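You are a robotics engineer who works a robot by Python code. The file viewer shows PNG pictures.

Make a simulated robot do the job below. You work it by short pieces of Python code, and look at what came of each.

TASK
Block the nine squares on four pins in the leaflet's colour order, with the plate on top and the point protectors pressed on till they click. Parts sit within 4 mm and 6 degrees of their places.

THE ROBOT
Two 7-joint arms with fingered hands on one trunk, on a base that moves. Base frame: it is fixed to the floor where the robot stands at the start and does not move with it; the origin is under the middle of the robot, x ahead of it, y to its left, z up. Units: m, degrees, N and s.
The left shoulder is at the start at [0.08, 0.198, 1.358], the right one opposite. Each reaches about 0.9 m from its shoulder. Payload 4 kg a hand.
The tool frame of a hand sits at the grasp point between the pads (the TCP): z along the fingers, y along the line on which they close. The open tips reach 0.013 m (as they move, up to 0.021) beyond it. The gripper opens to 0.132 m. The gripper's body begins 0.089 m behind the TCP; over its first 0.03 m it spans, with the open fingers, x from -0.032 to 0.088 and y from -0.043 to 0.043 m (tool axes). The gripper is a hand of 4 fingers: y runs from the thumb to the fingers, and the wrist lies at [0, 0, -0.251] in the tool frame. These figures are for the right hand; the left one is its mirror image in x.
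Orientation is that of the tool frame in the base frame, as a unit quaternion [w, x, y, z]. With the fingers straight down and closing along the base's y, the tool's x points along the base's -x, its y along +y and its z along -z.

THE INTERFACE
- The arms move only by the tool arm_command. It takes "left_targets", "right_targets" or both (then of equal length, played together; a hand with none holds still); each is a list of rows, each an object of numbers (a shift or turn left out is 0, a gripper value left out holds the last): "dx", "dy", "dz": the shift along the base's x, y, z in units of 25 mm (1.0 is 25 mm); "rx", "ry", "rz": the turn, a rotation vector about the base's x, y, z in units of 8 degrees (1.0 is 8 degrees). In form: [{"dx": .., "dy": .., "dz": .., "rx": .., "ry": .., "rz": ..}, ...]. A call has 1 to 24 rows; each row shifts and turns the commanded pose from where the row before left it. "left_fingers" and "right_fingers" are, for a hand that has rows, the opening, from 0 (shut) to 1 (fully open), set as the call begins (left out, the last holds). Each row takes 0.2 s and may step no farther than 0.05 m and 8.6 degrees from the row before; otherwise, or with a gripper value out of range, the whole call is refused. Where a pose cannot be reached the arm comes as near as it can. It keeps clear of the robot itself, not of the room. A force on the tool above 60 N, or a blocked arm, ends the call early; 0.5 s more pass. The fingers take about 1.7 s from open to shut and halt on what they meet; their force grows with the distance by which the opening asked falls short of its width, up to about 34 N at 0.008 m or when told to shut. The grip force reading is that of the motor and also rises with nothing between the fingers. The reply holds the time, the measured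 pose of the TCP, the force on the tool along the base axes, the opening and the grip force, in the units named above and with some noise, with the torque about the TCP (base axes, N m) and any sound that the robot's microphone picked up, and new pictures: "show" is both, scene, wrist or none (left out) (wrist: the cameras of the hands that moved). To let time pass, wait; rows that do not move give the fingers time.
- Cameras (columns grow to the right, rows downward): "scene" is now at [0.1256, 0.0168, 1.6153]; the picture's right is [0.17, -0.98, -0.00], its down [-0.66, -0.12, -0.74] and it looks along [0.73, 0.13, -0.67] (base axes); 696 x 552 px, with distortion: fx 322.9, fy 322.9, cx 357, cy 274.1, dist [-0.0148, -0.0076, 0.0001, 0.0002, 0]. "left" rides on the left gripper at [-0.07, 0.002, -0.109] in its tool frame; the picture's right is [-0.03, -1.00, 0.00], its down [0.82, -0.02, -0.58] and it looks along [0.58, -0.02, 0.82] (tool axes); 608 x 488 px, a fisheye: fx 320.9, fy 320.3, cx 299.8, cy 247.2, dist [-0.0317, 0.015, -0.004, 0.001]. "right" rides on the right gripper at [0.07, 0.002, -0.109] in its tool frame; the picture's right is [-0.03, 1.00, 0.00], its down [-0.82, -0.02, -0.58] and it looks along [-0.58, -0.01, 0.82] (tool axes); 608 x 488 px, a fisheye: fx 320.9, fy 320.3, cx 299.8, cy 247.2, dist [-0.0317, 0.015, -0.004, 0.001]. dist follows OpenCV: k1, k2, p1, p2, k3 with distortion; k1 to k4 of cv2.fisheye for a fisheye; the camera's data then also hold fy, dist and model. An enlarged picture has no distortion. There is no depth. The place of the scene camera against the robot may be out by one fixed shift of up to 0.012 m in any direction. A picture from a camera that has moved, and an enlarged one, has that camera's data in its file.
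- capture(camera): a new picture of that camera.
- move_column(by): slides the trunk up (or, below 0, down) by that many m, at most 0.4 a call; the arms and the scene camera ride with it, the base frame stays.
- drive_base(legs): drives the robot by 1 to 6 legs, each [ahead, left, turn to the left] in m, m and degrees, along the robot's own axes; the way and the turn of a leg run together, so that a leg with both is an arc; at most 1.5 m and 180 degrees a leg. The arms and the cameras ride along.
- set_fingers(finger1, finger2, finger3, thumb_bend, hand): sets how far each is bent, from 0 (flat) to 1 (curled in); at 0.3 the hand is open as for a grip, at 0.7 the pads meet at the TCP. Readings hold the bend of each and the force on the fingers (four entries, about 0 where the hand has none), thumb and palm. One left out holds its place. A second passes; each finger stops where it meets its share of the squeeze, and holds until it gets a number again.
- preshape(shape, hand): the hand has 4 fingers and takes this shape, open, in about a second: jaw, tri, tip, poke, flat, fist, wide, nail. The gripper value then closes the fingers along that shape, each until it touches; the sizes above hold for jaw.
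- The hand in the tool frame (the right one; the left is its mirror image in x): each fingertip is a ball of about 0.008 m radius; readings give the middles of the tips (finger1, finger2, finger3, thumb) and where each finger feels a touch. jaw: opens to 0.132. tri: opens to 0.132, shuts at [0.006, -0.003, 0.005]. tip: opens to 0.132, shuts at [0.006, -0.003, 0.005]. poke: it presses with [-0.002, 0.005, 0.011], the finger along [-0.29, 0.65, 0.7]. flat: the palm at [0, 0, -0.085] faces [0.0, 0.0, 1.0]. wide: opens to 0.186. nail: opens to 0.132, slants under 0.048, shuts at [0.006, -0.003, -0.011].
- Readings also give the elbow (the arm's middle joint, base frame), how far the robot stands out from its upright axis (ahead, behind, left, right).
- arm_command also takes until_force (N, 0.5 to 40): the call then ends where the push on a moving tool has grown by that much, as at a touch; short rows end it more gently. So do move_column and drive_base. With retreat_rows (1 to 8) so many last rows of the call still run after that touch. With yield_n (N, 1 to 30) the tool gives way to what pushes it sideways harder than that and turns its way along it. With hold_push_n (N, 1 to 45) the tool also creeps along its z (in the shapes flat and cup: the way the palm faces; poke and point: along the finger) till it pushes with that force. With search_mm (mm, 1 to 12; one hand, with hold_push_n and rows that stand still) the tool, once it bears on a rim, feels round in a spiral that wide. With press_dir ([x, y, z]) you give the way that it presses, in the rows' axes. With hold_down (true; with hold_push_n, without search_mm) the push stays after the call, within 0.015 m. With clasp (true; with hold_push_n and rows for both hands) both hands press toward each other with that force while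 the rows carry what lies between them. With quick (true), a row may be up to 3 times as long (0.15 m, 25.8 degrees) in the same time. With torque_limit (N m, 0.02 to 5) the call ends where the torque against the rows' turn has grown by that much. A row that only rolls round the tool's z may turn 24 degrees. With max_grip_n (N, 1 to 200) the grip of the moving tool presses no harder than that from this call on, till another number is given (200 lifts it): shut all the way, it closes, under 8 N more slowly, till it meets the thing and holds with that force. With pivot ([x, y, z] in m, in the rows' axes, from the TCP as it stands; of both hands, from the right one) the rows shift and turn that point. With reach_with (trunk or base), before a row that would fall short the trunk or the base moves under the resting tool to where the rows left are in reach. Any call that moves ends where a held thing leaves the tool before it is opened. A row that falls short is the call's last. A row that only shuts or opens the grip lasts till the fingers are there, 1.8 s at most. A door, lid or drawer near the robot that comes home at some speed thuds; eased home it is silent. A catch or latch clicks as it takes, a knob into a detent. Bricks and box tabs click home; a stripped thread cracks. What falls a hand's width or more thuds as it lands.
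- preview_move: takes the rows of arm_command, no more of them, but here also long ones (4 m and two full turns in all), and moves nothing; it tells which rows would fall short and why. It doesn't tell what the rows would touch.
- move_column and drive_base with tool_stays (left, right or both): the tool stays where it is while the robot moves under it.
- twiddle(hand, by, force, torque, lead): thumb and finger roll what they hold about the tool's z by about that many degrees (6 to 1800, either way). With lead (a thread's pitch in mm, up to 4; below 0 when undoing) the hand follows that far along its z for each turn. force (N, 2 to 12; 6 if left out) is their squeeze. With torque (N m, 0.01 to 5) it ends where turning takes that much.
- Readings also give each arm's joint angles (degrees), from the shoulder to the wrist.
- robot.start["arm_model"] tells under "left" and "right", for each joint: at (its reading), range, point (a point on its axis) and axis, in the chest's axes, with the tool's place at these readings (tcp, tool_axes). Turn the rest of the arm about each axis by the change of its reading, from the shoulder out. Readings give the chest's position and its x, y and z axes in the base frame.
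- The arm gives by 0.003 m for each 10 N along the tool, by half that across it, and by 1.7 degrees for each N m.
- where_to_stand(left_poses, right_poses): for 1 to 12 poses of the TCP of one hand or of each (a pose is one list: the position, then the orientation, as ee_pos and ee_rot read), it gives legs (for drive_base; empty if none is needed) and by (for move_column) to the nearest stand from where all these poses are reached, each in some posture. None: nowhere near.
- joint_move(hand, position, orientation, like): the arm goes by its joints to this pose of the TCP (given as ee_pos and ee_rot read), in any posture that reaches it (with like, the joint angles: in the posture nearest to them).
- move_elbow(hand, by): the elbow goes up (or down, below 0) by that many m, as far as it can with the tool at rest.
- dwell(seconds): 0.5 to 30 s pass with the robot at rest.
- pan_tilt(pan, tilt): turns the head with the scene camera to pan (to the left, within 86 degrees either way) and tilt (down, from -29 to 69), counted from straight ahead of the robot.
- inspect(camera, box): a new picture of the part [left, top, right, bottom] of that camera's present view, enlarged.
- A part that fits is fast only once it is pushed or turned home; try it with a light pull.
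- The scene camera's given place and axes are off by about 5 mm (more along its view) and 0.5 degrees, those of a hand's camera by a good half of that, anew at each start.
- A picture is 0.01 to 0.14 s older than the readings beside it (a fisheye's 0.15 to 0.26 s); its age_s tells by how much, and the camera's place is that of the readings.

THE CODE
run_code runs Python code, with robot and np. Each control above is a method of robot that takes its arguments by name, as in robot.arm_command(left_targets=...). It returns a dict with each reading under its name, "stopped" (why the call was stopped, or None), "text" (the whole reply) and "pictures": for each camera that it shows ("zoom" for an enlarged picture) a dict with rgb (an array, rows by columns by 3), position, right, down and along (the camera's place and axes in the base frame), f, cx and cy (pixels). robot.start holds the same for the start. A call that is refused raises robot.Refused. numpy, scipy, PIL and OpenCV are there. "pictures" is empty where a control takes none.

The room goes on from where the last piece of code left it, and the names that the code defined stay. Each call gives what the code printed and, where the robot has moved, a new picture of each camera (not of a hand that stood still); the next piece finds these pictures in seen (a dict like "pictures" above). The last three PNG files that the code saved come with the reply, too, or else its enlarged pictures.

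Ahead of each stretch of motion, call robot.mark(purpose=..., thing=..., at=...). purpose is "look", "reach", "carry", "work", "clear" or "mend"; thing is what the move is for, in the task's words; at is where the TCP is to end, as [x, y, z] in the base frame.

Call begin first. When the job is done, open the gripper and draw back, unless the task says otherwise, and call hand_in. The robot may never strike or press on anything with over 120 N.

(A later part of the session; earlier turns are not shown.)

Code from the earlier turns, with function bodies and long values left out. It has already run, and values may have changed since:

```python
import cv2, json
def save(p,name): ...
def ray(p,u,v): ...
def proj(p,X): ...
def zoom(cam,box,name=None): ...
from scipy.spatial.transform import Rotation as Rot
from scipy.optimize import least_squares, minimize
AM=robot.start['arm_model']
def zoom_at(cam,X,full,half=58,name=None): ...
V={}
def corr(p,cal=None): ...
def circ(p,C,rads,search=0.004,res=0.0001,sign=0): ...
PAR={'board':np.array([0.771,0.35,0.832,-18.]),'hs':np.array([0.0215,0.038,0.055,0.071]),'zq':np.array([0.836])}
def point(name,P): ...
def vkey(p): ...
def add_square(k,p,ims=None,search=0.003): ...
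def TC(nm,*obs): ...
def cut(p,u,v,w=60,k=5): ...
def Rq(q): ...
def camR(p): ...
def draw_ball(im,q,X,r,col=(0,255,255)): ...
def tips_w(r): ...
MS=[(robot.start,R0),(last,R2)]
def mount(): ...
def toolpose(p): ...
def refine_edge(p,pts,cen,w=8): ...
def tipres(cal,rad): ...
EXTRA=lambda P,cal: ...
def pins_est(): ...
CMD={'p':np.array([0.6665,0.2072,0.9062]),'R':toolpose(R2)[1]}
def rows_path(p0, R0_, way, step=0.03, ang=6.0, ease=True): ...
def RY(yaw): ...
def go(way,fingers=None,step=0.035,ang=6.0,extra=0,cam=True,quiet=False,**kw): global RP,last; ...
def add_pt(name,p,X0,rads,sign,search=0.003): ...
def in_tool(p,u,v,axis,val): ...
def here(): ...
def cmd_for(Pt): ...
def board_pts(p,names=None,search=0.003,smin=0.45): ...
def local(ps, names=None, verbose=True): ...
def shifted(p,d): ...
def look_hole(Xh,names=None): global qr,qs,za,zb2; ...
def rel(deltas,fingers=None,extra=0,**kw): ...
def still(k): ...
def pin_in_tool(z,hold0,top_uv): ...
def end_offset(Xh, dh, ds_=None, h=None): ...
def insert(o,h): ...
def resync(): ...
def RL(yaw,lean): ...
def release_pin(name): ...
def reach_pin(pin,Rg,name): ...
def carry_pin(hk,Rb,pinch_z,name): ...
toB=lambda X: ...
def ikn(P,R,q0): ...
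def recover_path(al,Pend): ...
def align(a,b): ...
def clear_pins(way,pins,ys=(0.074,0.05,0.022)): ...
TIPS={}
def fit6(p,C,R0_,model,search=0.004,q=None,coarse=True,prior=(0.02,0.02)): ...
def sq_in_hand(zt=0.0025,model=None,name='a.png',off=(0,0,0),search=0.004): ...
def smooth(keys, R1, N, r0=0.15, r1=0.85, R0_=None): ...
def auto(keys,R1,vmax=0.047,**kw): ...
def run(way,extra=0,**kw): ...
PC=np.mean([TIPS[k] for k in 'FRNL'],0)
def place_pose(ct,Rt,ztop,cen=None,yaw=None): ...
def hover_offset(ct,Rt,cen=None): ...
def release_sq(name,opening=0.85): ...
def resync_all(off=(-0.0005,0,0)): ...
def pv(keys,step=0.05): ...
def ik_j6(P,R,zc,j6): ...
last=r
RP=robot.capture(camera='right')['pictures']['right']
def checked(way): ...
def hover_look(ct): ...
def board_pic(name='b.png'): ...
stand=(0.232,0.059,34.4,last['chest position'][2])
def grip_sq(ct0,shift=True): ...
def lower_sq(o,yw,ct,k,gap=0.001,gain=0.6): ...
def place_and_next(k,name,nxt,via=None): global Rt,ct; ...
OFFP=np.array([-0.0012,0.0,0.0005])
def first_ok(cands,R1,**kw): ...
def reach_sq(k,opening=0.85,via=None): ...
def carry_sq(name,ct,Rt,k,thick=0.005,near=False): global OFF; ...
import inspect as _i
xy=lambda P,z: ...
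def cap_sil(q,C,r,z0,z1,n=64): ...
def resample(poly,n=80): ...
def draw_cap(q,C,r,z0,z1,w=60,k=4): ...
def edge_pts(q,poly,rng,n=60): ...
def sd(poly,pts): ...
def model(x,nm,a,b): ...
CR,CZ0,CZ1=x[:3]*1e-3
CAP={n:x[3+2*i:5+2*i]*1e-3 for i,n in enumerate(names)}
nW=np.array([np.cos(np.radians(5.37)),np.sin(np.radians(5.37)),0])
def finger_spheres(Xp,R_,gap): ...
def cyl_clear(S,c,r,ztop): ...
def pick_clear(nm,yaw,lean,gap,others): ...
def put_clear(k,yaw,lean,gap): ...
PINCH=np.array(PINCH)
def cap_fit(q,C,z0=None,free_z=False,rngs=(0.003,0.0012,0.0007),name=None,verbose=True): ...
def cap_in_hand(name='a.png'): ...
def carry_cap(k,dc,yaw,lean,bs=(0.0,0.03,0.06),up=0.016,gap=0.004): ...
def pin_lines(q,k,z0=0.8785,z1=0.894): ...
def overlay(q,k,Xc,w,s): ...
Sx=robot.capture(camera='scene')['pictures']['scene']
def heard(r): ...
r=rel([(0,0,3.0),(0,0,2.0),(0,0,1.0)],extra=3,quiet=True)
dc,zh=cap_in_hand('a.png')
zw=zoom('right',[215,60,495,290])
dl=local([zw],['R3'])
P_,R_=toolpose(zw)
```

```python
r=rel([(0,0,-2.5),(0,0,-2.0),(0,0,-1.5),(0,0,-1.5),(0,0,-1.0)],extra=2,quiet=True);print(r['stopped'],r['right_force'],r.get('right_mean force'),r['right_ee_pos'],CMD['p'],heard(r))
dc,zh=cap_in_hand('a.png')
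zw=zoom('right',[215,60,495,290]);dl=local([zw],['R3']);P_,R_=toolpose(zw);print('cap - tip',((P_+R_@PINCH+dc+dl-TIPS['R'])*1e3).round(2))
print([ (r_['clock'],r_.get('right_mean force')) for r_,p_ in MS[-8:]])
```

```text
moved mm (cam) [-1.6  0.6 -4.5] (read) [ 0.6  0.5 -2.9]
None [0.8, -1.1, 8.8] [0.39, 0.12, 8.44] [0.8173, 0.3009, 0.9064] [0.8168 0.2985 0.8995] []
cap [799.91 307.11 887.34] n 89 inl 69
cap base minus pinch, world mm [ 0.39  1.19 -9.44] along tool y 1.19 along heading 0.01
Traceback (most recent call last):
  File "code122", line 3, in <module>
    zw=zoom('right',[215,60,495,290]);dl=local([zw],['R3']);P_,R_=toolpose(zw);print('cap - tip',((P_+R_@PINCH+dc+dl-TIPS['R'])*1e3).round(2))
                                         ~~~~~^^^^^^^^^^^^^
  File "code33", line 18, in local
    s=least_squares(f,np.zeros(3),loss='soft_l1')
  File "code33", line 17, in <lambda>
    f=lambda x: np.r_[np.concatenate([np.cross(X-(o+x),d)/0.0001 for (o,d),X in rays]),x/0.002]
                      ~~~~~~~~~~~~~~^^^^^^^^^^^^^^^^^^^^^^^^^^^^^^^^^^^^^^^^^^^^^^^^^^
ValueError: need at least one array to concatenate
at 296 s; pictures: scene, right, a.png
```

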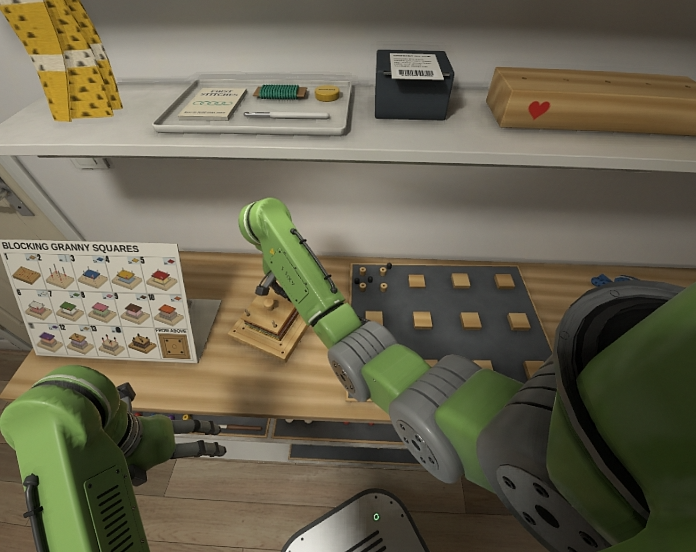

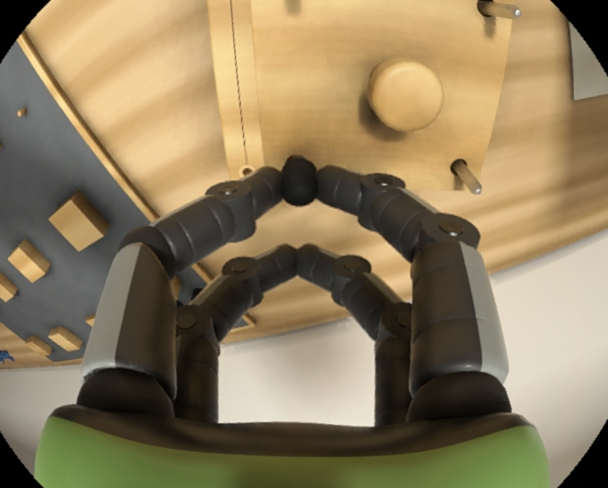

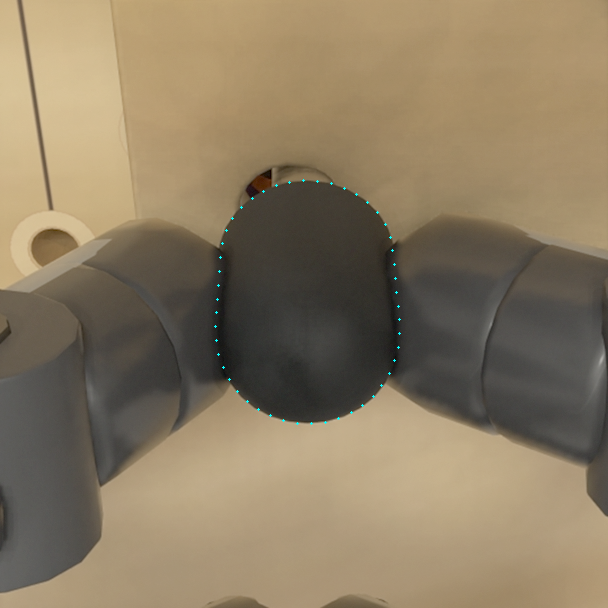

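```python
r284,p284=[m for m in MS if abs(m[0]['clock']-284.5)<0.05][0]
for nm,(u_,v_) in {'dist joint R':(398,183),'mid joint R':(463,230),'dist joint L':(205,190),'mid joint L':(125,236)}.items():
    print(nm,[np.round(np.array(in_tool(p284,u_,v_,0,x_))*1e3,1) for x_ in (0.027,0.029,0.031)])
P_,R_=toolpose(p284);q=corr(p284)
im=cv2.resize(p284['rgb'][120:360,60:540],None,fx=2.5,fy=2.5,interpolation=cv2.INTER_CUBIC);im=(255*(im/255.)**0.6).astype(np.uint8)
def fing(gap):
    S=[]
    for sg in (1,-1):
        y0=gap/2+0.008
        for (dy,dz,rr) in [(0,0,.0085),(0.004,-0.005,.009),(0.008,-0.010,.009),(0.0125,-0.0155,.0115),(0.018,-0.024,.010),(0.023,-0.032,.010),(0.028,-0.041,.0135)]:
            S.append([sg*(y0+dy),dz,rr])
    return np.array(S)
for xx in (0.0183,-0.018):
    for y,dz,rr in fing(0.024):
        C=P_+R_@np.array([xx,y,0.005+dz]);v=C-q['position'];a=np.cross(v,[0,0,1.]);a/=np.linalg.norm(a);b=np.cross(v,a);b/=np.linalg.norm(b)
        th=np.linspace(0,6.28,30);uv=proj(q,C+rr*(np.cos(th)[:,None]*a+np.sin(th)[:,None]*b))
        cv2.polylines(im,[((uv-[60,120]+0.5)*2.5).astype(np.int32)],True,(0,255,255) if xx>0 else (255,0,0),1)
save(im,'a.png')
```

```text
dist joint R [array([ 27. ,  35.3, -11.6]), array([ 29. ,  33.8, -16.2]), array([ 31. ,  32.3, -20.7])]
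mid joint R [array([ 27. ,  46.4, -41.4]), array([ 29. ,  44.4, -44.6]), array([ 31. ,  42.4, -47.7])]
dist joint L [array([ 27. , -29.4, -14.4]), array([ 29. , -27.8, -18.8]), array([ 31. , -26.3, -23.2])]
mid joint L [array([ 27. , -46.9, -41.3]), array([ 29. , -44.6, -44.4]), array([ 31. , -42.2, -47.6])]
at 296 s; pictures: a.png
```

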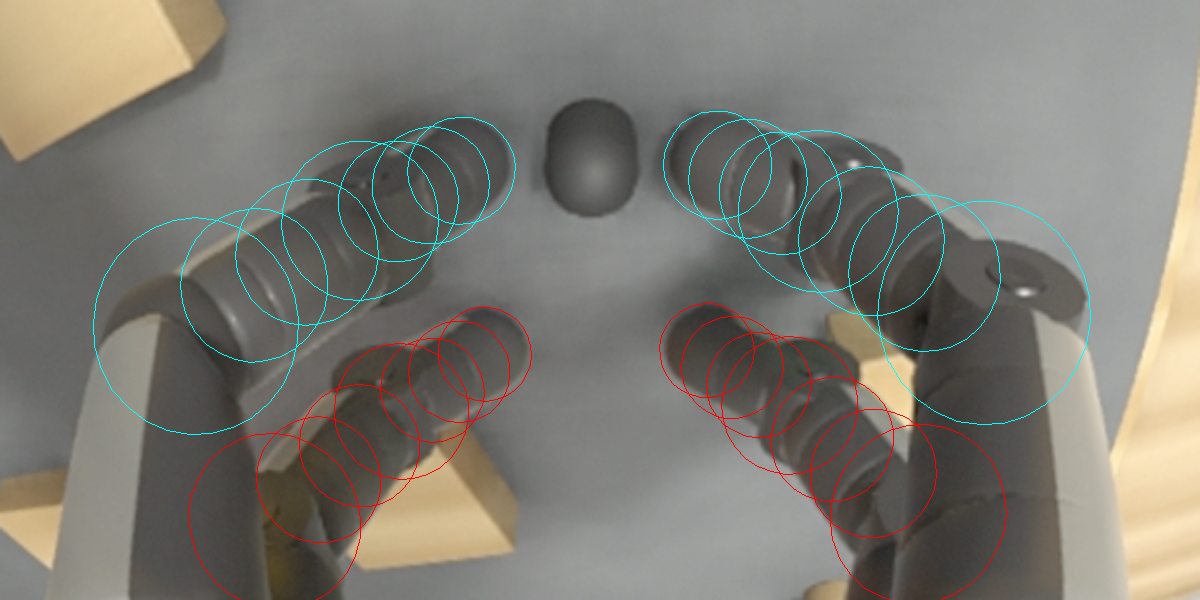

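```python
def fsph(Xp,R_,gap,closing=True):
    S=[]
    for xx,gs in ((0,(gap,0.011)),(-0.0363,(gap,0.008,-0.006))):
        for g_ in (gs if closing else gs[:1]):
            for y,dz,rr in fing(g_): S.append(np.r_[Xp+R_@np.array([xx,y,dz]),rr])
            for sg in (1,-1):
                for dx in (-0.005,0.005): S.append(np.r_[Xp+R_@np.array([xx+dx,sg*(g_/2+0.008),0.0085]),0.001])
    return np.array(S)
def cc(S,c,r,ztop):
    dr=np.linalg.norm(S[:,:2]-np.array(c)[:2],axis=1)-r;dz=S[:,2]-ztop
    return (np.where((dr>0)&(dz>0),np.hypot(dr,dz),np.maximum(dr,dz))-S[:,3]).min()
def capc(S,c,z0): 
    z=np.clip(S[:,2],z0,z0+0.011);return (np.linalg.norm(S[:,:3]-np.c_[np.full(len(S),c[0]),np.full(len(S),c[1]),z],axis=1)-0.0074-S[:,3]).min()
def pick_clear(nm,yaw,lean,gap,others):
    R_=RL(yaw,lean);Xp=np.r_[CAP[nm],0.8184];S=fsph(Xp,R_,gap)
    c=[cc(S,PAR[k],0.0094,0.8275) for k in PAR if k.startswith('ho')]+[capc(S,CAP[k],0.808) for k in others if k!=nm]
    tcp=Xp-R_@PINCH;w=1.058-(tcp+R_@[0,0,-0.251])@nW-0.055
    return min(min(c),w,(1.058-S[:,:3]@nW-S[:,3]).min())
def put_clear(k,yaw,lean,gap):
    R_=RL(yaw,lean);Xp=np.r_[TIPS[k][:2],0.8965];S=fsph(Xp,R_,gap)
    return min([cc(S,PC,0.0125,0.9035)]+[capc(S,TIPS[j],0.8875) for j in TIPS if j!=k])
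ys=list(range(-80,121,10));pr=lambda a:' '.join('%3d'%v for v in a)
print('yaw       ',pr(ys))
for lean in (8,20,30,38,45):
    print('lean',lean)
    for nm,oth in (('left',['mid']),('left',[]),('mid',['left']),('mid',[]),('far',[])): print('  ',(nm+'+'*len(oth)).ljust(7),pr([round(pick_clear(nm,y,lean,0.0215,oth)*1e3) for y in ys]))
    for k in 'FLN': print('  ',k.ljust(7),pr([round(put_clear(k,y,lean,0.0215)*1e3) for y in ys]))
```

```text
yaw        -80 -70 -60 -50 -40 -30 -20 -10   0  10  20  30  40  50  60  70  80  90 100 110 120
lean 8
   left+   -10 -10 -11 -13 -13 -13 -12 -13 -13 -13  -9  -6   0  -2  -5  -5  -5  -5  -5  -8 -10
   left     -3  -7 -10 -13 -13 -13 -12 -13 -13 -13  -9  -6   0  -2  -5  -5  -5  -5  -5  -8 -10
   mid+     -8  -9  -7  -8  -7  -7 -10  -8  -8 -13 -13 -13 -13 -13 -13 -13 -11 -11 -10 -10 -13
   mid      -8  -9  -7  -8  -7  -7 -10  -8  -8 -13 -13 -13 -13 -13 -13 -13 -10  -7  -6  -9 -13
   far     -12 -16 -18 -18 -17 -14 -10  -4   3   1  -4 -10 -14 -17 -18 -18 -16 -12 -10  -9 -12
   F         7   4   3   3   6   9  14  19  24  28  33  35  30  26  21  16  11   7   4   3   3
   L        -4  -3  -2  -4  -6  -6  -5   0   4   6   3   2   3   5   9  14  19  24  28  32  34
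   N         4   2   3   5   5   2  -3  -6  -7  -4  -2  -2  -3  -6  -6  -5   0   4   6   3   2
lean 20
   left+    -3  -6  -9 -11 -11  -9  -6  -5  -5  -7  -5  -3   0   0  -4  -6  -6  -6  -7  -9 -11
   left     -2  -6  -9 -11 -11  -9  -6  -5  -5  -7  -5  -3   2   0  -4  -6  -6  -6  -7  -9 -11
   mid+     -5  -6  -8  -8  -6  -4  -5  -5  -5  -7  -7  -6  -6  -7  -7  -7  -5  -4  -3  -5  -7
   mid      -5  -6  -8  -8  -6  -4  -5  -5  -5  -7  -7  -6  -6  -7  -7  -7  -5  -4  -3  -5  -7
   far     -11 -13 -14 -13 -10  -6  -1   3   2  -2  -5  -9  -9 -10 -12 -14 -13 -11 -10 -22 -34
   F         8   5   2   2   3   7  11  16  21  25  30  32  27  23  18  13   8   5   2   2   3
   L        -2  -1   0  -2  -2  -2   0   4   9   8   4   2   2   3   6  10  15  20  25  29  31
   N         2   2   3   6  10   6   2  -1  -2  -2  -1   0  -2  -2  -2   1   4   9   8   4   2
lean 30
   left+    -1  -5  -8 -11 -11  -9  -8  -6  -3  -2  -3  -4  -3   1  -3  -7  -7  -7  -9  -9 -11
   left     -1  -5  -8 -11 -11  -9  -8  -6  -3  -2  -2   1   5   2  -3  -7  -7  -7  -9  -9 -11
   mid+     -7  -7  -9  -8  -5  -2  -3  -3  -4  -3  -3  -7  -7  -7  -7  -4  -2   1   1  -2  -3
   mid      -7  -7  -9  -8  -5  -2  -3  -1  -2  -2  -3  -7  -7  -7  -7  -4  -2   1   1  -2  -3
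   far     -10 -11 -10  -7  -4   1   4   4  -1  -5  -7  -9  -9 -10  -9 -10 -11 -10 -14 -33 -51
   F         9   5   2   1   2   4   8  13  18  23  25  27  23  20  16  10   6   3   1   1   4
   L         5   6   6   5   4   4   5   8  12   9   5   2   0   1   4   8  13  18  22  24  26
   N         1   1   3   7  12  10   6   4   4   5   6   6   5   5   4   5   8  12   9   5   2
lean 38
   left+    -1  -4  -8 -11 -11 -10  -9  -8  -5   0  -4  -6  -5  -1  -2  -7  -8  -8 -10 -10 -11
   left     -1  -4  -8 -11 -11 -10  -9  -8  -5   0   2   3   7   3  -2  -7  -8  -8 -10 -10 -11
   mid+     -8  -8  -9  -8  -5  -2  -4  -5  -6  -4  -5  -8  -8  -8  -8  -3   0   3   3   1 -10
   mid      -8  -8  -9  -8  -5  -2  -4  -3   0  -1  -5  -8  -8  -8  -8  -3   0   3   3   1 -10
   far     -10  -9  -7  -3   2   6   7   2  -3  -7  -8 -10 -10 -10  -9  -6  -9 -10 -16 -41 -64
   F        10   6   2   0   0   2   6  11  15  19  20  21  18  18  13   8   4   1   0   1   4
   L        10  11  12  11   9   8   9  11  14  10   5   2   0   0   2   6  10  15  18  19  21
   N         0   1   4   8  13  13  10   8   8  11  11  12  11   9   8   9  12  15  10   5   2
lean 45
   left+    -1  -4  -8 -11 -11 -11 -10 -10  -6  -2  -4  -7  -6  -3  -1  -7 -10 -10 -11 -11 -15
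   left     -1  -4  -8 -11 -11 -11 -10 -10  -6  -2   3   6   7   4  -1  -7 -10 -10 -11 -11 -15
   mid+    -10 -10 -10  -9  -4  -1  -4  -6  -7  -4  -7 -10 -10 -10  -8  -4  -2   2   2  -2 -21
   mid     -10 -10 -10  -9  -4  -1  -4  -4  -2  -2  -7 -10 -10 -10  -8  -4  -2   2   2  -2 -21
   far      -9  -7  -4   1   6   9   5   1  -4  -9 -10 -11 -11 -11  -8  -5  -7  -9 -18 -47 -75
   F        11   6   2  -1  -1   1   3   8  12  15  16  16  14  15  10   5   1   0  -1   1   4
   L        14  15  16  15  12  11  12  14  16  11   6   1  -1  -1   0   3   7  12  15  15  16
   N        -1   0   4   9  14  15  13  12  12  14  16  16  15  13  12  12  15  16  11   6   2
at 296 s; pictures: none, as the robot has not moved
```

```python
LEAN=38;ZP=0.8182
for nm,yaw in (('far',-22),('mid',95),('left',40)):
    Rg=RL(yaw,LEAN);Pg=np.r_[CAP[nm],ZP]-Rg@PINCH;print(nm,Pg,ikn(Pg,Rg,np.array(last['right_joint angles'])))
for k,yaw in (('N',10),('L',90),('F',35)):
    Rg=RL(yaw,LEAN);Pg=TIPS[k]+[0,0,0.01]-Rg@PINCH;print(k,Pg,ikn(Pg,Rg,np.array(last['right_joint angles'])))
def release_cap(unload,rise=0.032):
    p0=CMD['p']+[0,0,unload];Rc=CMD['R']
    robot.mark(purpose='clear',thing='point protector',at=list(map(float,p0+[0,0,rise])))
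    if unload>0.0005:
        r=go([(p0,Rc)],quiet=True);print('unloaded',r['right_force'])
    r=run(still(2)+[(p0+[0,0,rise*s],Rc) for s in (0.15,0.5,0.85,1)],fingers=0.17,quiet=True);print('released',r['stopped'],r['right_width'],r['right_ee_pos'],heard(r))
release_cap(0.005)
Sx=robot.capture(camera='scene')['pictures']['scene'];zs_=zoom_at('scene',TIPS['R'],Sx,40,'b.png')
zh=zoom_at('right',TIPS['R'],RP,60);Xc,_=cap_fit(corr(zh),TIPS['R'],z0=0.8875,free_z=True,name='a.png')
```

```text
far [1.016  0.0595 0.8334] (array([ 13.4918,  26.698 ,   2.678 ,  67.2111, 129.8863,  81.841 , 112.9337]), np.float64(9.90579051602721e-05), array([[ 0.4083, -0.0599,  1.4106],
       [ 0.4084, -0.0598,  1.3105],
       [ 0.479 , -0.0328,  1.1605],
       [ 0.5855,  0.0079,  1.032 ],
       [ 0.6799,  0.044 ,  1.0076],
       [ 0.8725,  0.1175,  1.0315],
       [ 0.9124,  0.1014,  0.9763]]))
mid [0.946  0.1282 0.8334] (array([ 28.4866,  42.5159, -12.1149,  70.5766, 164.    , 127.3114, -39.3132]), np.float64(65.70659322317341), array([[ 0.4083, -0.0599,  1.4106],
       [ 0.4084, -0.0598,  1.3105],
       [ 0.5214, -0.048 ,  1.1868],
       [ 0.637 , -0.036 ,  1.0604],
       [ 0.7391, -0.0254,  1.0437],
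       [ 0.9418, -0.0045,  1.0834],
       [ 0.9357,  0.0287,  1.022 ]]))
left [0.9457 0.1616 0.8334] (array([ 15.0348,  23.103 , -12.1182,  94.8173, 164.    ,  85.2944,  45.6363]), np.float64(26.310956514741548), array([[ 0.4083, -0.0599,  1.4106],
       [ 0.4084, -0.0598,  1.3105],
       [ 0.4707, -0.0378,  1.1561],
       [ 0.5345, -0.0154,  0.9982],
       [ 0.6323,  0.019 ,  0.9902],
       [ 0.8207,  0.0852,  1.0469],
       [ 0.854 ,  0.1076,  0.9896]]))
N [0.7385 0.3315 0.9227] (array([-29.6281,   7.8996,  14.8472,  96.4128, 111.8165, 115.212 ,  96.8381]), np.float64(6.342484096970828e-05), array([[ 0.4083, -0.0599,  1.4106],
       [ 0.4084, -0.0598,  1.3105],
       [ 0.4186, -0.0389,  1.1442],
       [ 0.4618,  0.0495,  1.0033],
       [ 0.5068,  0.1418,  1.0196],
       [ 0.5861,  0.3047,  1.1208],
       [ 0.6285,  0.3121,  1.0656]]))
L [0.7517 0.4149 0.9227] (array([-11.079 ,  32.7045, -12.1159,  98.6273, 164.    , 113.1121,  15.0641]), np.float64(29.176405981190836), array([[ 0.4083, -0.0599,  1.4106],
       [ 0.4084, -0.0598,  1.3105],
       [ 0.4721,  0.005 ,  1.1693],
       [ 0.5374,  0.0713,  1.0249],
       [ 0.6094,  0.1445,  1.0412],
       [ 0.7364,  0.2736,  1.1427],
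       [ 0.7388,  0.3121,  1.0842]]))
F [0.8349 0.3864 0.9227] (array([-15.6271,  19.9568,  10.5868,  84.0038, 142.8632,  92.897 ,  76.2169]), np.float64(8.331694703733958e-05), array([[ 0.4083, -0.0599,  1.4106],
       [ 0.4084, -0.0598,  1.3105],
       [ 0.4454, -0.0158,  1.1527],
       [ 0.5203,  0.0735,  1.0265],
       [ 0.5869,  0.153 ,  1.0344],
       [ 0.7082,  0.2976,  1.1208],
       [ 0.7434,  0.3223,  1.0656]]))
unloaded [0.2, 0.8, 2.5]
released None 0.0227 [0.8182, 0.2993, 0.9394] []
cap [802.79 307.05 891.61] n 86 inl 85
at 299 s; pictures: scene, right, b.png, a.png
```

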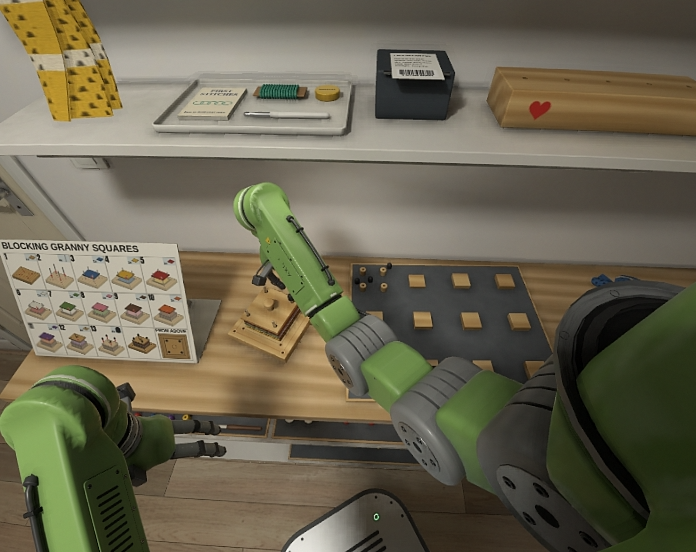

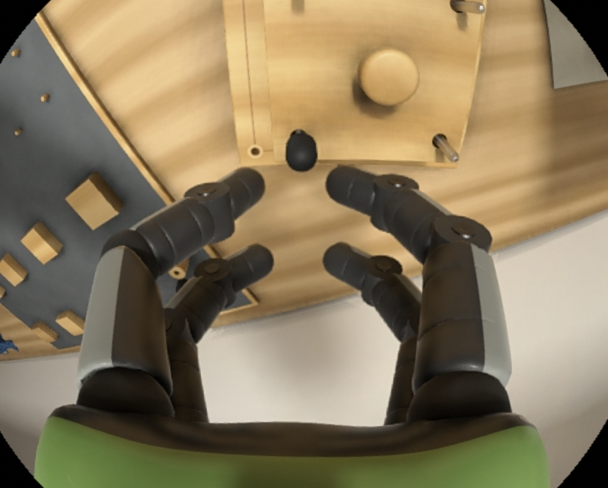

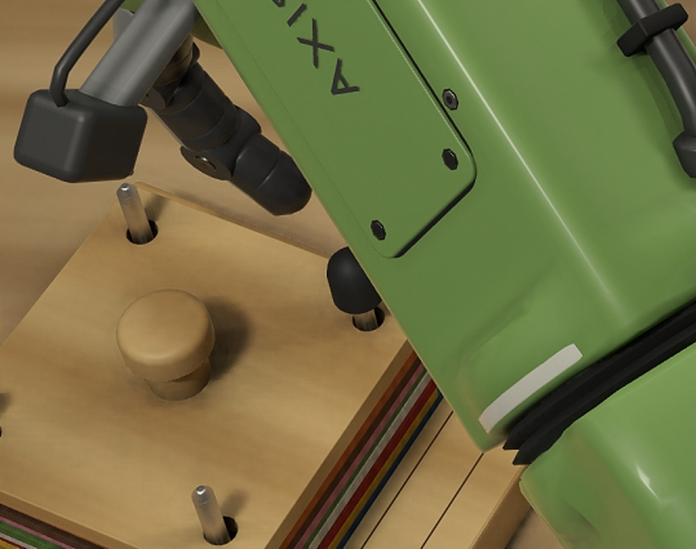

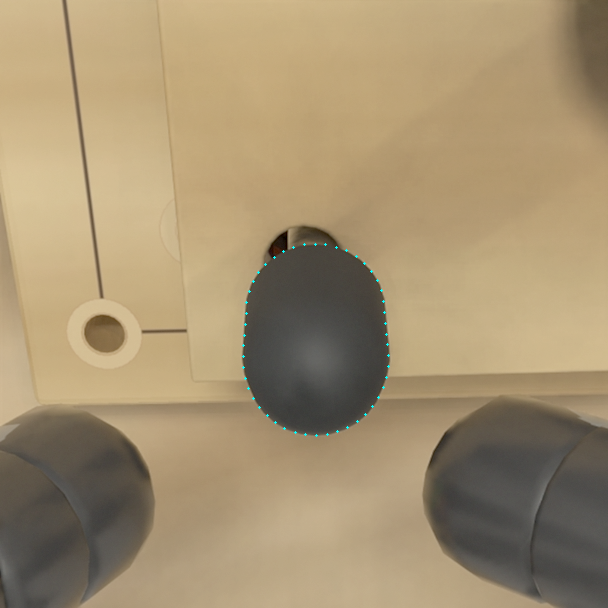

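```python
zs2=zoom_at('scene',(0.7765,0.355,0.87),Sx,50);ds=local([zs2]);qs=shifted(zs_,ds+np.array(zs2['position'])-np.array(zs_['position']))
dl=local([zh],['R3']);qh=shifted(zh,dl)
Xc,_=cap_fit(qh,TIPS['R'],z0=0.8875)
save(np.hstack([overlay(qh,'R',Xc,200,2),overlay(qs,'R',Xc,75,4)]),'a.png')
for j in robot.start['arm_model']['right']['joints'] if 'joints' in robot.start['arm_model']['right'] else []: print(j)
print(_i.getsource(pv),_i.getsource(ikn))
```

```text
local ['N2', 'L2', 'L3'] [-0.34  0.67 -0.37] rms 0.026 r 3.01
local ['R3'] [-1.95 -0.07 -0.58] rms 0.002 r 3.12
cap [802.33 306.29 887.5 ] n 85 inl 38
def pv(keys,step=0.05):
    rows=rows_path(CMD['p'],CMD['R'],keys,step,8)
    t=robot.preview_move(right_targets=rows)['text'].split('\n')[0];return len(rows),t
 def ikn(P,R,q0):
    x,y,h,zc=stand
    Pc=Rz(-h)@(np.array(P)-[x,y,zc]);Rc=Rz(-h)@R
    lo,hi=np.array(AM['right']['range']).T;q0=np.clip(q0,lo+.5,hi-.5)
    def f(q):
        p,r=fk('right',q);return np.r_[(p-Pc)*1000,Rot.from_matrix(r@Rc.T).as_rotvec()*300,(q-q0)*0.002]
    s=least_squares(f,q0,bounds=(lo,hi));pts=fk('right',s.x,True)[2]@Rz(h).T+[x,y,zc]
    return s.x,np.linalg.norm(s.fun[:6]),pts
at 299 s; pictures: a.png
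```

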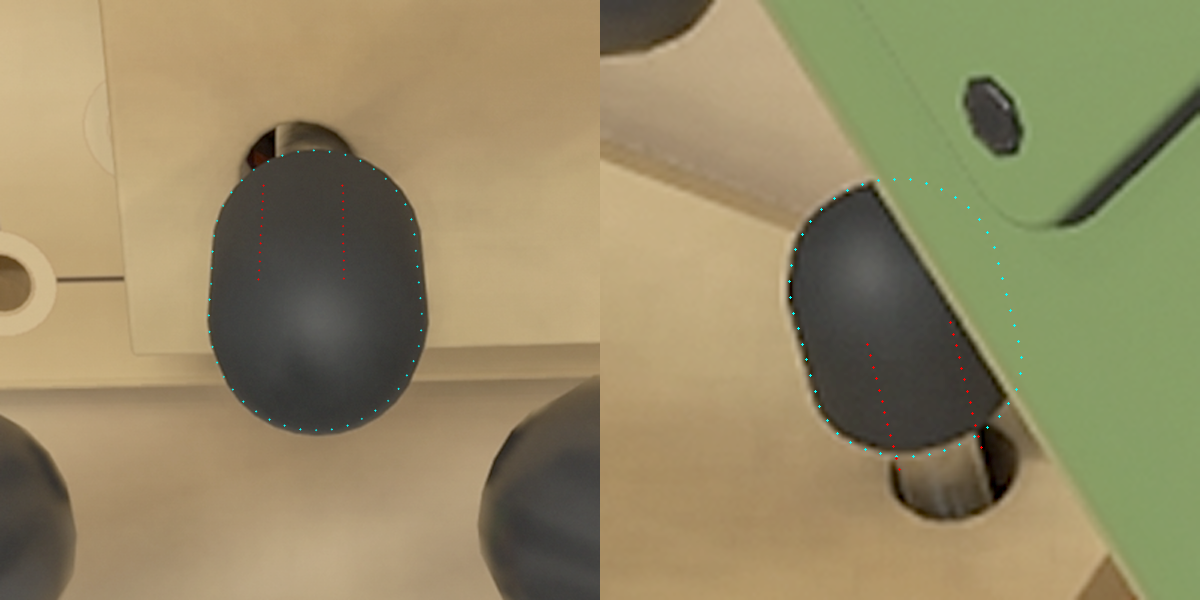

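```python
print(AM['right']['range'],stand)
q0=np.array(last['right_joint angles'])
for nm,yaws in (('left',(10,20,30,40)),('mid',(-30,0,10,85,95))):
    for lean in (20,30,38):
        for yaw in yaws:
            Rg=RL(yaw,lean);Pg=np.r_[CAP[nm],ZP]-Rg@PINCH;q_,e_,_=ikn(Pg,Rg,q0)
            qf=q0.copy();qf[4]=-60;qf[5]=-q0[5];qf[6]=q0[6]-180;q2,e2,_=ikn(Pg,Rg,qf)
            print(nm,lean,yaw,q_.round(0),round(e_,1),'| flip',q2.round(0),round(e2,1))
Rg=RL(95,38);Pg=np.r_[CAP['mid'],ZP]-Rg@PINCH;qq=Rot.from_matrix(Rg).as_quat()
print(robot.where_to_stand(right_poses=[list(map(float,np.r_[Pg,qq[3],qq[:3]]))])['text'])
```

```text
[[-107.0, 107.0], [-66.0, 124.0], [-26.0, 95.0], [2.0, 147.0], [-164.0, 164.0], [-164.0, 164.0], [-172.0, 172.0]] (0.232, 0.059, 34.4, 1.3103)
left 20 10 [ 11.  25.   8.  68. 145.  99.  73.] 0.0 | flip [ 11.  23.  14.  64.  25. -98. -47.] 0.0
left 20 20 [ 12.  25.   8.  68. 149.  98.  62.] 0.0 | flip [ 12.  23.  13.  65.  29. -97. -58.] 0.0
left 20 30 [ 13.  25.   8.  68. 153.  99.  51.] 0.0 | flip [ 13.  23.  13.  65.  33. -98. -69.] 0.0
left 20 40 [ 15.  26.   8.  67. 156.  99.  39.] 0.0 | flip [ 15.  24.  13.  64.  37. -99. -80.] 0.0
left 30 10 [  9.  17.   9.  77. 146.  88.  79.] 0.0 | flip [  9.  15.  13.  74.  18. -88. -49.] 0.0
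left 30 20 [ 12.  16.   9.  78. 153.  87.  67.] 0.0 | flip [ 12.  15.  13.  75.  24. -87. -62.] 0.0
left 30 30 [ 14.  17.   9.  78. 159.  88.  54.] 0.0 | flip [ 14.  15.  13.  75.  31. -87. -75.] 0.0
left 30 40 [ 17.  28. -12.  88. 164.  91.  41.] 1.1 | flip [ 17.  16.  12.  74.  37. -89. -86.] 0.0
left 38 10 [  8.  11.   9.  82. 147.  78.  85.] 0.0 | flip [  8.  10.  12.  80.  11. -77. -51.] 0.0
left 38 20 [ 12.  11.   9.  83. 157.  77.  71.] 0.0 | flip [ 12.   9.  12.  81.  19. -76. -66.] 0.0
left 38 30 [ 15.  21. -12.  95. 164.  79.  57.] 2.7 | flip [ 15.  10.  12.  81.  29. -77. -80.] 0.0
left 38 40 [ 15.  23. -12.  95. 164.  85.  46.] 26.3 | flip [ 18.  11.  11.  80.  38. -79. -93.] 0.0
mid 20 -30 [ 10.  31.   6.  63. 131. 106. 110.] 0.0 | flip [  10.   28.   13.   58.   17. -104.   -4.] 0.0
mid 20 0 [ 14.  25.   8.  69. 142. 100.  80.] 0.0 | flip [ 14.  22.  14.  65.  23. -99. -39.] 0.0
mid 20 10 [ 15.  24.   8.  69. 146.  99.  69.] 0.0 | flip [ 15.  22.  14.  66.  27. -98. -51.] 0.0
mid 20 85 [ 23.  36.   5.  54. 164. 109. -18.] 0.0 | flip [  23.   35.    8.   53.   54. -109. -128.] 0.0
mid 20 95 [ 23.  39.   4.  50. 164. 111. -29.] 0.0 | flip [  23.   39.    6.   49.   56. -111. -137.] 0.0
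mid 30 -30 [  7.  25.   6.  68. 124. 100. 117.] 0.0 | flip [  7.  23.  11.  64.   5. -99.  -2.] 0.0
mid 30 0 [ 12.  17.   9.  77. 142.  90.  86.] 0.0 | flip [ 12.  15.  13.  74.  15. -89. -41.] 0.0
mid 30 10 [ 14.  16.   9.  79. 149.  88.  74.] 0.0 | flip [ 14.  14.  13.  76.  20. -88. -54.] 0.0
mid 30 85 [ 25.  40. -12.  74. 164. 117. -22.] 38.2 | flip [  27.   33.    7.   55.   63. -106. -134.] 0.0
mid 30 95 [ 26.  44. -12.  67. 164. 120. -34.] 35.1 | flip [  28.   39.    4.   48.   65. -109. -143.] 0.0
mid 38 -30 [  3.  22.   6.  70. 118.  95. 123.] 0.0 | flip [  3.  21.   9.  67.  -5. -95.   0.] 0.0
mid 38 0 [ 10.  12.   9.  82. 141.  80.  93.] 0.0 | flip [ 10.  10.  12.  80.   7. -80. -42.] 0.0
mid 38 10 [ 14.  10.   9.  84. 151.  77.  80.] 0.0 | flip [ 14.   9.  12.  82.  14. -77. -57.] 0.0
mid 38 85 [ 27.  39. -12.  78. 164. 123. -26.] 71.6 | flip [  31.   32.    5.   54.   70. -104. -139.] 0.0
mid 38 95 [ 28.  43. -12.  71. 164. 127. -39.] 65.7 | flip [  31.   41.    1.   45.   72. -108. -149.] 0.0
legs: [[0.0, -0.075, 0.0]]
by: -0.2
at 299 s; pictures: scene
```

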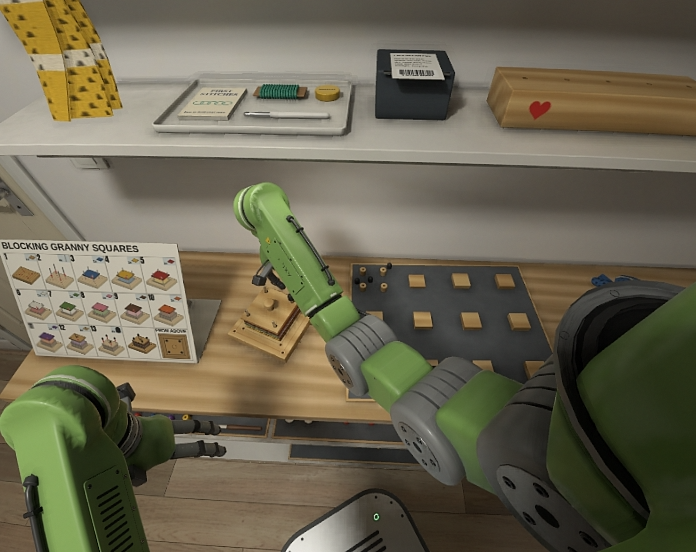

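```python
def fsph2(Xp,R_,gap,mode,side=1):
    S=[]
    for xx,gs in ((0,(gap,0.011)),(-0.0363*side,{'both':(gap,0.008,-0.004),'open':(0.132,),'none':()}[mode])):
        for g_ in gs:
            F_=fing(g_)
            if g_>0.1: F_=np.array([[sg*(0.074-0.002*i),-0.008*i,0.011] for sg in (1,-1) for i in range(6)])
            S.append(np.c_[Xp+np.c_[np.full(len(F_),xx),F_[:,:2]]@R_.T,F_[:,2]])
            S.append(np.c_[Xp+np.array([[xx+dx,sg*(g_/2+0.008),0.0085] for sg in (1,-1) for dx in (-0.005,0.005)])@R_.T,np.full(4,0.001)])
    return np.vstack(S)
def pick2(nm,yaw,lean,gap,others,mode,side=1,off=0):
    R_=RL(yaw,lean);Xp=np.r_[CAP[nm],0.8184]+R_[:,1]*off;S=fsph2(Xp,R_,gap,mode,side)
    c=[cc(S,PAR[k],0.0094,0.8275) for k in PAR if k.startswith('ho')]+[capc(S,CAP[k],0.808) for k in others if k!=nm]
    return min(min(c),(1.058-S[:,:3]@nW-S[:,3]).min())
for mode in ('both','open'):
    for nm,oth in (('left',['mid']),('mid',[]),('mid',['left']),('left',[])):
        res=[]
        for side,leans in ((1,(0,5,10,15,20,25,30,35,40)),(-1,(0,-10,-20))):
            for lean in leans:
                for yaw in range(-85,126,3):
                    res.append((pick2(nm,yaw,lean,0.020,oth,mode,side),yaw,lean,side))
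        res.sort(reverse=True);out=[]
        for c_,yaw,lean,side in res:
            if any(abs(yaw-o_[1])<12 and side==o_[3] and abs(lean-o_[2])<12 for o_ in out): continue
            Rg=RL(yaw,lean);Pg=np.r_[CAP[nm],ZP]-Rg@(PINCH*[side,1,1]);q_,e_,_=ikn(Pg,Rg,q0)
            if e_<0.1 and q_[4]<163: out.append((round(c_*1e3,1),yaw,lean,side))
            if len(out)>4: break
        print(mode,nm,oth,[(float(a),b,c_,d_) for a,b,c_,d_ in out])
print([(r_['right_width'],r_['right_bend']) for r_,p_ in MS[-14:]])
```

```text
both left ['mid'] [(2.3, 44, 15, 1), (-0.2, 11, 40, 1), (-0.2, -16, -10, -1), (-0.6, 44, 0, 1), (-1.5, -79, 25, 1)]
both mid [] [(1.2, 5, 40, 1), (-0.2, -7, 30, 1), (-0.5, -31, 40, 1), (-1.1, -28, 25, 1), (-1.8, 17, 30, 1)]
both mid ['left'] [(-0.5, -31, 40, 1), (-1.1, -28, 25, 1), (-1.6, -10, 25, 1), (-1.8, 14, 35, 1), (-3.1, -19, 40, 1)]
both left [] [(4.5, 44, 25, 1), (3.5, 23, 40, 1), (1.5, 44, 10, 1), (0.8, 11, 35, 1), (0.3, -85, 20, 1)]
open left ['mid'] [(2.4, 32, -10, -1), (2.4, 41, 10, 1), (2.0, -7, 0, -1), (1.1, 92, -20, -1), (0.5, -10, 0, 1)]
open mid [] [(10.3, 5, 5, 1), (10.1, 8, 0, -1), (6.3, 5, 20, 1), (5.9, -4, 0, -1), (5.9, 17, 0, 1)]
open mid ['left'] [(5.9, 95, 15, 1), (4.7, -85, -10, -1), (3.3, -10, 0, 1), (3.3, -10, 0, -1), (2.4, 95, 0, 1)]
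open left [] [(10.6, 29, 25, 1), (9.9, 26, 10, 1), (6.1, 41, 25, 1), (5.2, 23, 40, 1), (4.8, 32, 0, -1)]
[(0.0998, [0.4, 0.4, 0.4, 0.4]), (0.0998, [0.4, 0.4, 0.4, 0.4]), (0.12, [0.33, 0.34, 0.33, 0.34]), (0.025, [0.63, 0.63, 0.63, 0.62]), (0.023, [0.63, 0.63, 0.63, 0.63]), (0.023, [0.63, 0.63, 0.63, 0.63]), (0.0043, [0.67, 0.71, 0.71, 0.68]), (0.0046, [0.67, 0.72, 0.71, 0.68]), (0.0046, [0.67, 0.72, 0.71, 0.68]), (0.0046, [0.67, 0.72, 0.71, 0.68]), (0.0046, [0.67, 0.72, 0.71, 0.68]), (0.0047, [0.67, 0.72, 0.71, 0.68]), (0.0047, [0.67, 0.72, 0.71, 0.68]), (0.0227, [0.63, 0.64, 0.64, 0.63])]
at 299 s; pictures: none, as the robot has not moved
```

```python
def reach_cap(nm,yaw,lean,keys_fn,hover=0.024,fingers=None,extra=6):
    Rg=RL(yaw,lean);Xp=np.r_[CAP[nm],ZP];Pg=Xp-Rg@PINCH;ph=Pg+OFFP+[0,0,hover]
    robot.mark(purpose='reach',thing='point protector',at=list(map(float,Pg)))
    return run(first_ok(keys_fn(CMD['p'].copy(),ph),Rg,r0=0.1,r1=0.85),extra=extra,fingers=fingers)
def kf(p0,ph):
    u=(ph-p0)*[1,1,0];L=np.linalg.norm(u);u/=L
    return [[xy(p0+u*L*0.3,0.937),xy(p0+u*L*0.65-nW*0.01,0.91),xy(ph-u*0.025-nW*0.004,ph[2]+0.014),ph]]
r=reach_cap('far',-22,38,kf)
zh=zoom_at('right',np.r_[CAP['far'],0.82],RP,60,'a.png')
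Sx=robot.capture(camera='scene')['pictures']['scene'];zs_=zoom_at('scene',(0.98,0.08,0.825),Sx,40,'b.png');zb=zoom_at('scene',(0.7765,0.355,0.87),Sx,46,'c.png')
```

```text
rows 11 ik worst 0.0
stopped: None t 303.3 rows 17
  tcp(cam) [1.0139 0.0582 0.8583] read [1.0147, 0.0601, 0.8582] cmd [1.0148 0.0595 0.8579] rot err [0.16 0.33 0.31]
  F [1.2, -0.3, 0.0] M [-0.01, 0.02, 0.01] w 0.0227 grip 0.0 ff [0.0, 0.1, 0.1, 0.1, 0.0, 0.0]
  tips [[0.0171, 0.0189, 0.0051], [-0.0179, 0.0192, 0.0053], [-0.018, -0.0191, 0.0051], [0.0184, -0.0204, 0.005]] q [13.5, 25.6, 4.3, 72.2, 128.7, 87.9, 107.9] chest z 1.3084
  > right_mean force: [-0.13, 0.09, -0.04]
  > right joints allow a turn about the tool's z of: [60.0, -280.0]
at 303 s; pictures: scene, right, a.png, b.png, c.png
```

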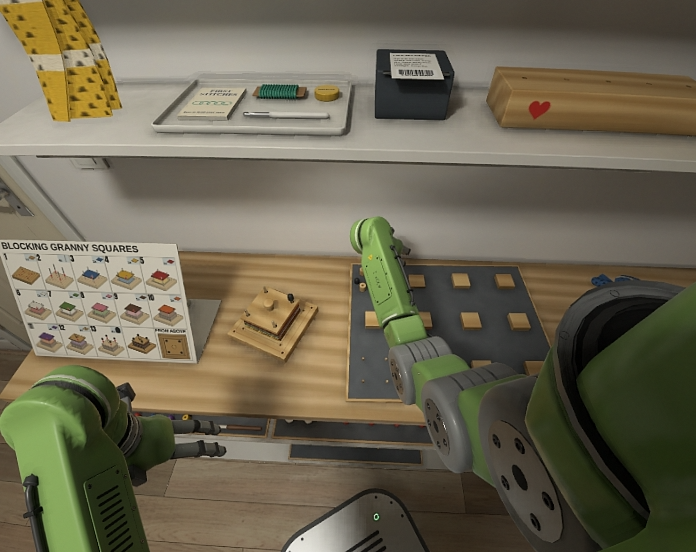

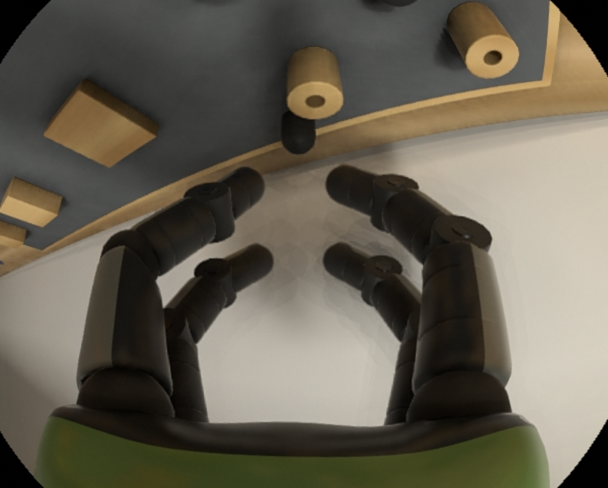

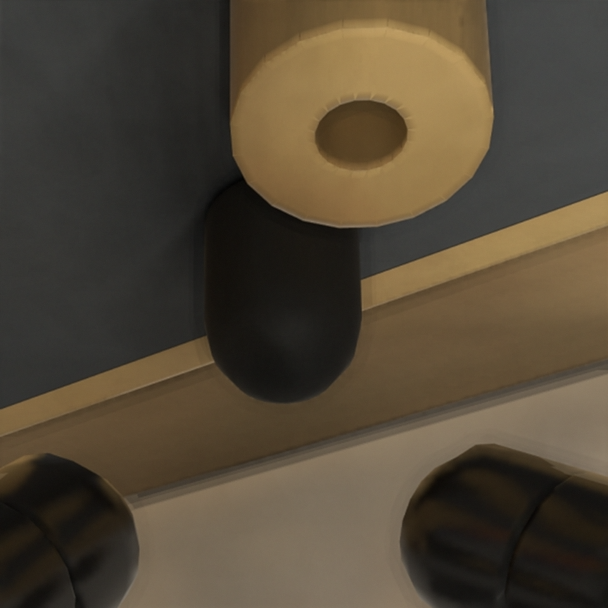

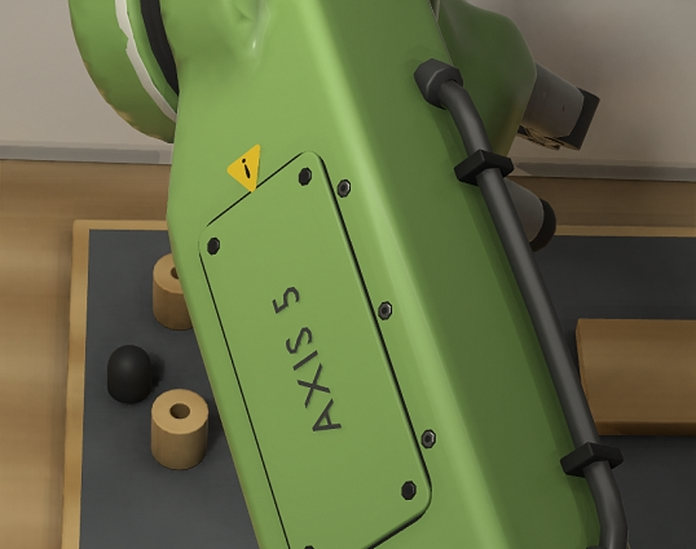

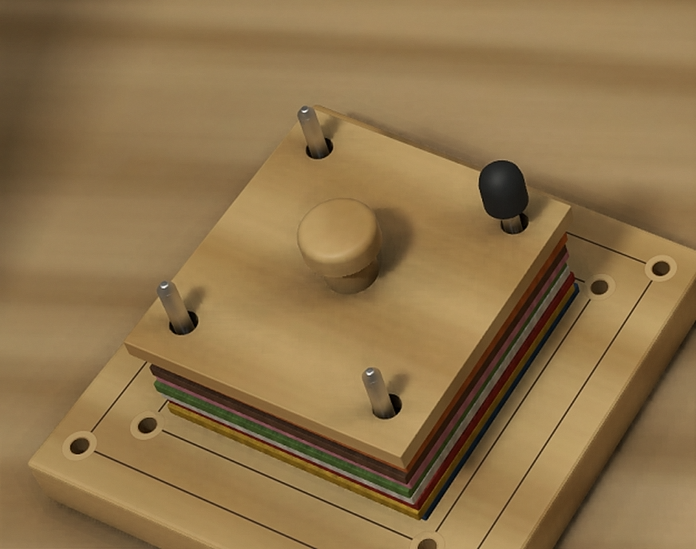

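```python
q16=shifted(V['s16']['caps'],np.array([0,0.0006,-0.0004]));HO={}
for k in ('NL','FL','NR','FR'):
    X,r_,s=circ(q16,np.r_[PAR['ho'+k][:2],0.8268],[0.0033],search=0.002,sign=1);X2,r2,s2=circ(q16,X,[0.0093],search=0.001);HO[k]=X;print(k,X,round(r_*1e3,2),X2,round(r2*1e3,2))
def local_ho(p,keys):
    q=corr(p);rays=[]
    for k in keys:
        X,r_,s=circ(q,HO[k],[0.0033],search=0.003,sign=1);print(k,((X-HO[k])*1e3).round(2),round(r_*1e3,2),round(s,2));rays.append((ray(q,*proj(q,X)[0]),HO[k]))
    s=least_squares(lambda x: np.r_[np.concatenate([np.cross(X-(o_+x),d_)/0.00015 for (o_,d_),X in rays]),x/0.002],np.zeros(3));print('shift',(s.x*1e3).round(2),s.fun.round(1));return s.x
def rel_cap(zh,nm,dl=None,name='a.png'):
    P_,R_=toolpose(zh);Xp=P_+R_@PINCH;hd=np.cross(R_[:,1],[0,0,1])
    for lab,q,kw,dd in (('free z',corr(zh),dict(free_z=True),0),('fixed z',corr(zh) if dl is None else shifted(zh,dl),{},0 if dl is None else dl)):
        Xc,im=cap_fit(q,CAP[nm],name=name,**kw);dv=Xc-Xp-dd
        print(lab,'cap base - pinch',(dv*1e3).round(2),'tool y',round(dv@R_[:,1]*1e3,2),'heading',round(dv@hd*1e3,2))
    if dl is not None:
        dv=np.r_[CAP[nm],CZ0]-Xp-dl;print('by map',(dv*1e3).round(2),'tool y',round(dv@R_[:,1]*1e3,2),'heading',round(dv@hd*1e3,2))
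zw=zoom('right',[250,10,540,240]);dl=local_ho(zw,['FR','FL'])
rel_cap(zh,'far',dl+np.array(zw['position'])-np.array(zh['position']))
```

```text
NL [0.9137 0.1358 0.8268] 3.11 [0.9137 0.1358 0.8268] 9.35
FL [0.9733 0.1414 0.8268] 3.1 [0.9733 0.1414 0.8268] 9.31
NR [0.9194 0.0761 0.8268] 3.09 [0.9193 0.0761 0.8268] 9.34
FR [0.979  0.0817 0.8268] 3.11 [0.9789 0.0818 0.8268] 9.34
FR [-0.89 -0.95  0.  ] 3.17 0.55
FL [-0.92 -0.47  0.  ] 3.18 0.61
shift [ 1.46  0.74 -0.57] [-0.1  0.  -0.1  0.1  0.   0.1  0.7  0.4 -0.3]
cap [1004.57   63.61  808.18] n 70 inl 65
free z cap base - pinch [  1.14   0.73 -35.02] tool y 1.08 heading 0.79
cap [1005.46   64.61  808.04] n 70 inl 66
fixed z cap base - pinch [  0.56   0.98 -34.59] tool y 1.1 heading 0.16
by map [  0.74   0.56 -34.59] tool y 0.79 heading 0.48
at 303 s; pictures: a.png
```

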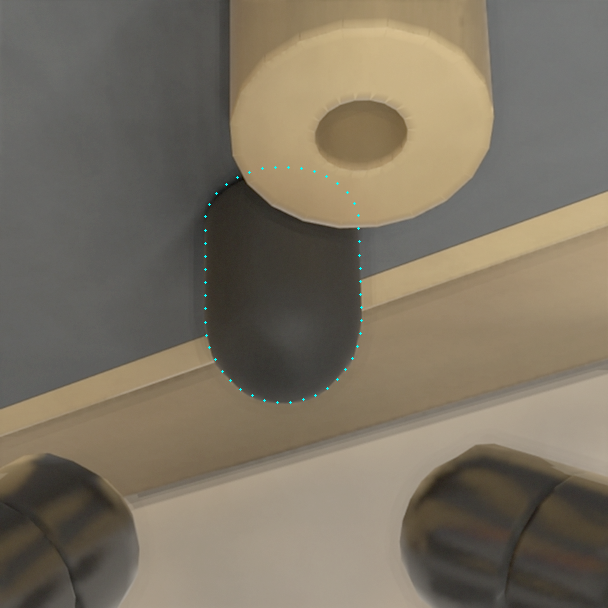

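```python
def descend(ty,hd_,D):
    Rc=CMD['R'];d=Rc[:,1]*ty+np.cross(Rc[:,1],[0,0,1])*hd_
    r=rel([(d[0],d[1],-3),(0,0,-5),(0,0,-5),(0,0,-5),(0,0,-(D-18)*0.65),(0,0,-(D-18)*0.35)],until_force=2,extra=3)
    if r['stopped']: resync()
    return r
r=descend(0.6,0.5,24.3)
zh=zoom_at('right',np.r_[CAP['far'],0.82],RP,60)
zw=zoom('right',[250,50,560,280]);dl=local_ho(zw,['FR','FL'])
rel_cap(zh,'far',dl+np.array(zw['position'])-np.array(zh['position']))
```

```text
stopped: None t 305.3 rows 9
  tcp(cam) [1.0154 0.0604 0.8351] read [1.0147, 0.0608, 0.8353] cmd [1.0155 0.0599 0.8336] rot err [0.16 0.29 0.25]
  F [0.0, 0.4, -0.5] M [-0.02, -0.02, 0.03] w 0.0227 grip 0.0 ff [0.0, 0.0, 0.1, 0.0, 0.1, 0.0]
  tips [[0.0171, 0.0189, 0.0051], [-0.0179, 0.0192, 0.0053], [-0.018, -0.0191, 0.0051], [0.0184, -0.0204, 0.005]] q [13.4, 26.5, 2.2, 69.1, 130.0, 83.1, 111.7] chest z 1.3084
  > right_mean force: [-0.14, 0.19, 0.14]
  > right joints allow a turn about the tool's z of: [60.0, -290.0]
  moved mm (cam) [  1.5   2.2 -23.2] (read) [  0.    0.7 -22.9]
FR [ 1.23 -1.04  0.  ] 3.18 0.54
FL [1.1  0.42 0.  ] 3.23 0.58
shift [ 0.56  0.38 -1.21] [-0.   0.  -0.1  0.  -0.   0.   0.3  0.2 -0.6]
cap [1005.18   64.06  808.87] n 62 inl 58
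free z cap base - pinch [  0.25  -1.03 -11.1 ] tool y -0.87 heading 0.61
cap [1004.99   64.77  808.04] n 61 inl 55
fixed z cap base - pinch [ -0.51  -0.69 -10.72] tool y -0.83 heading -0.22
by map [  0.14  -1.27 -10.72] tool y -1.13 heading 0.6
at 305 s; pictures: scene, right, a.png
```

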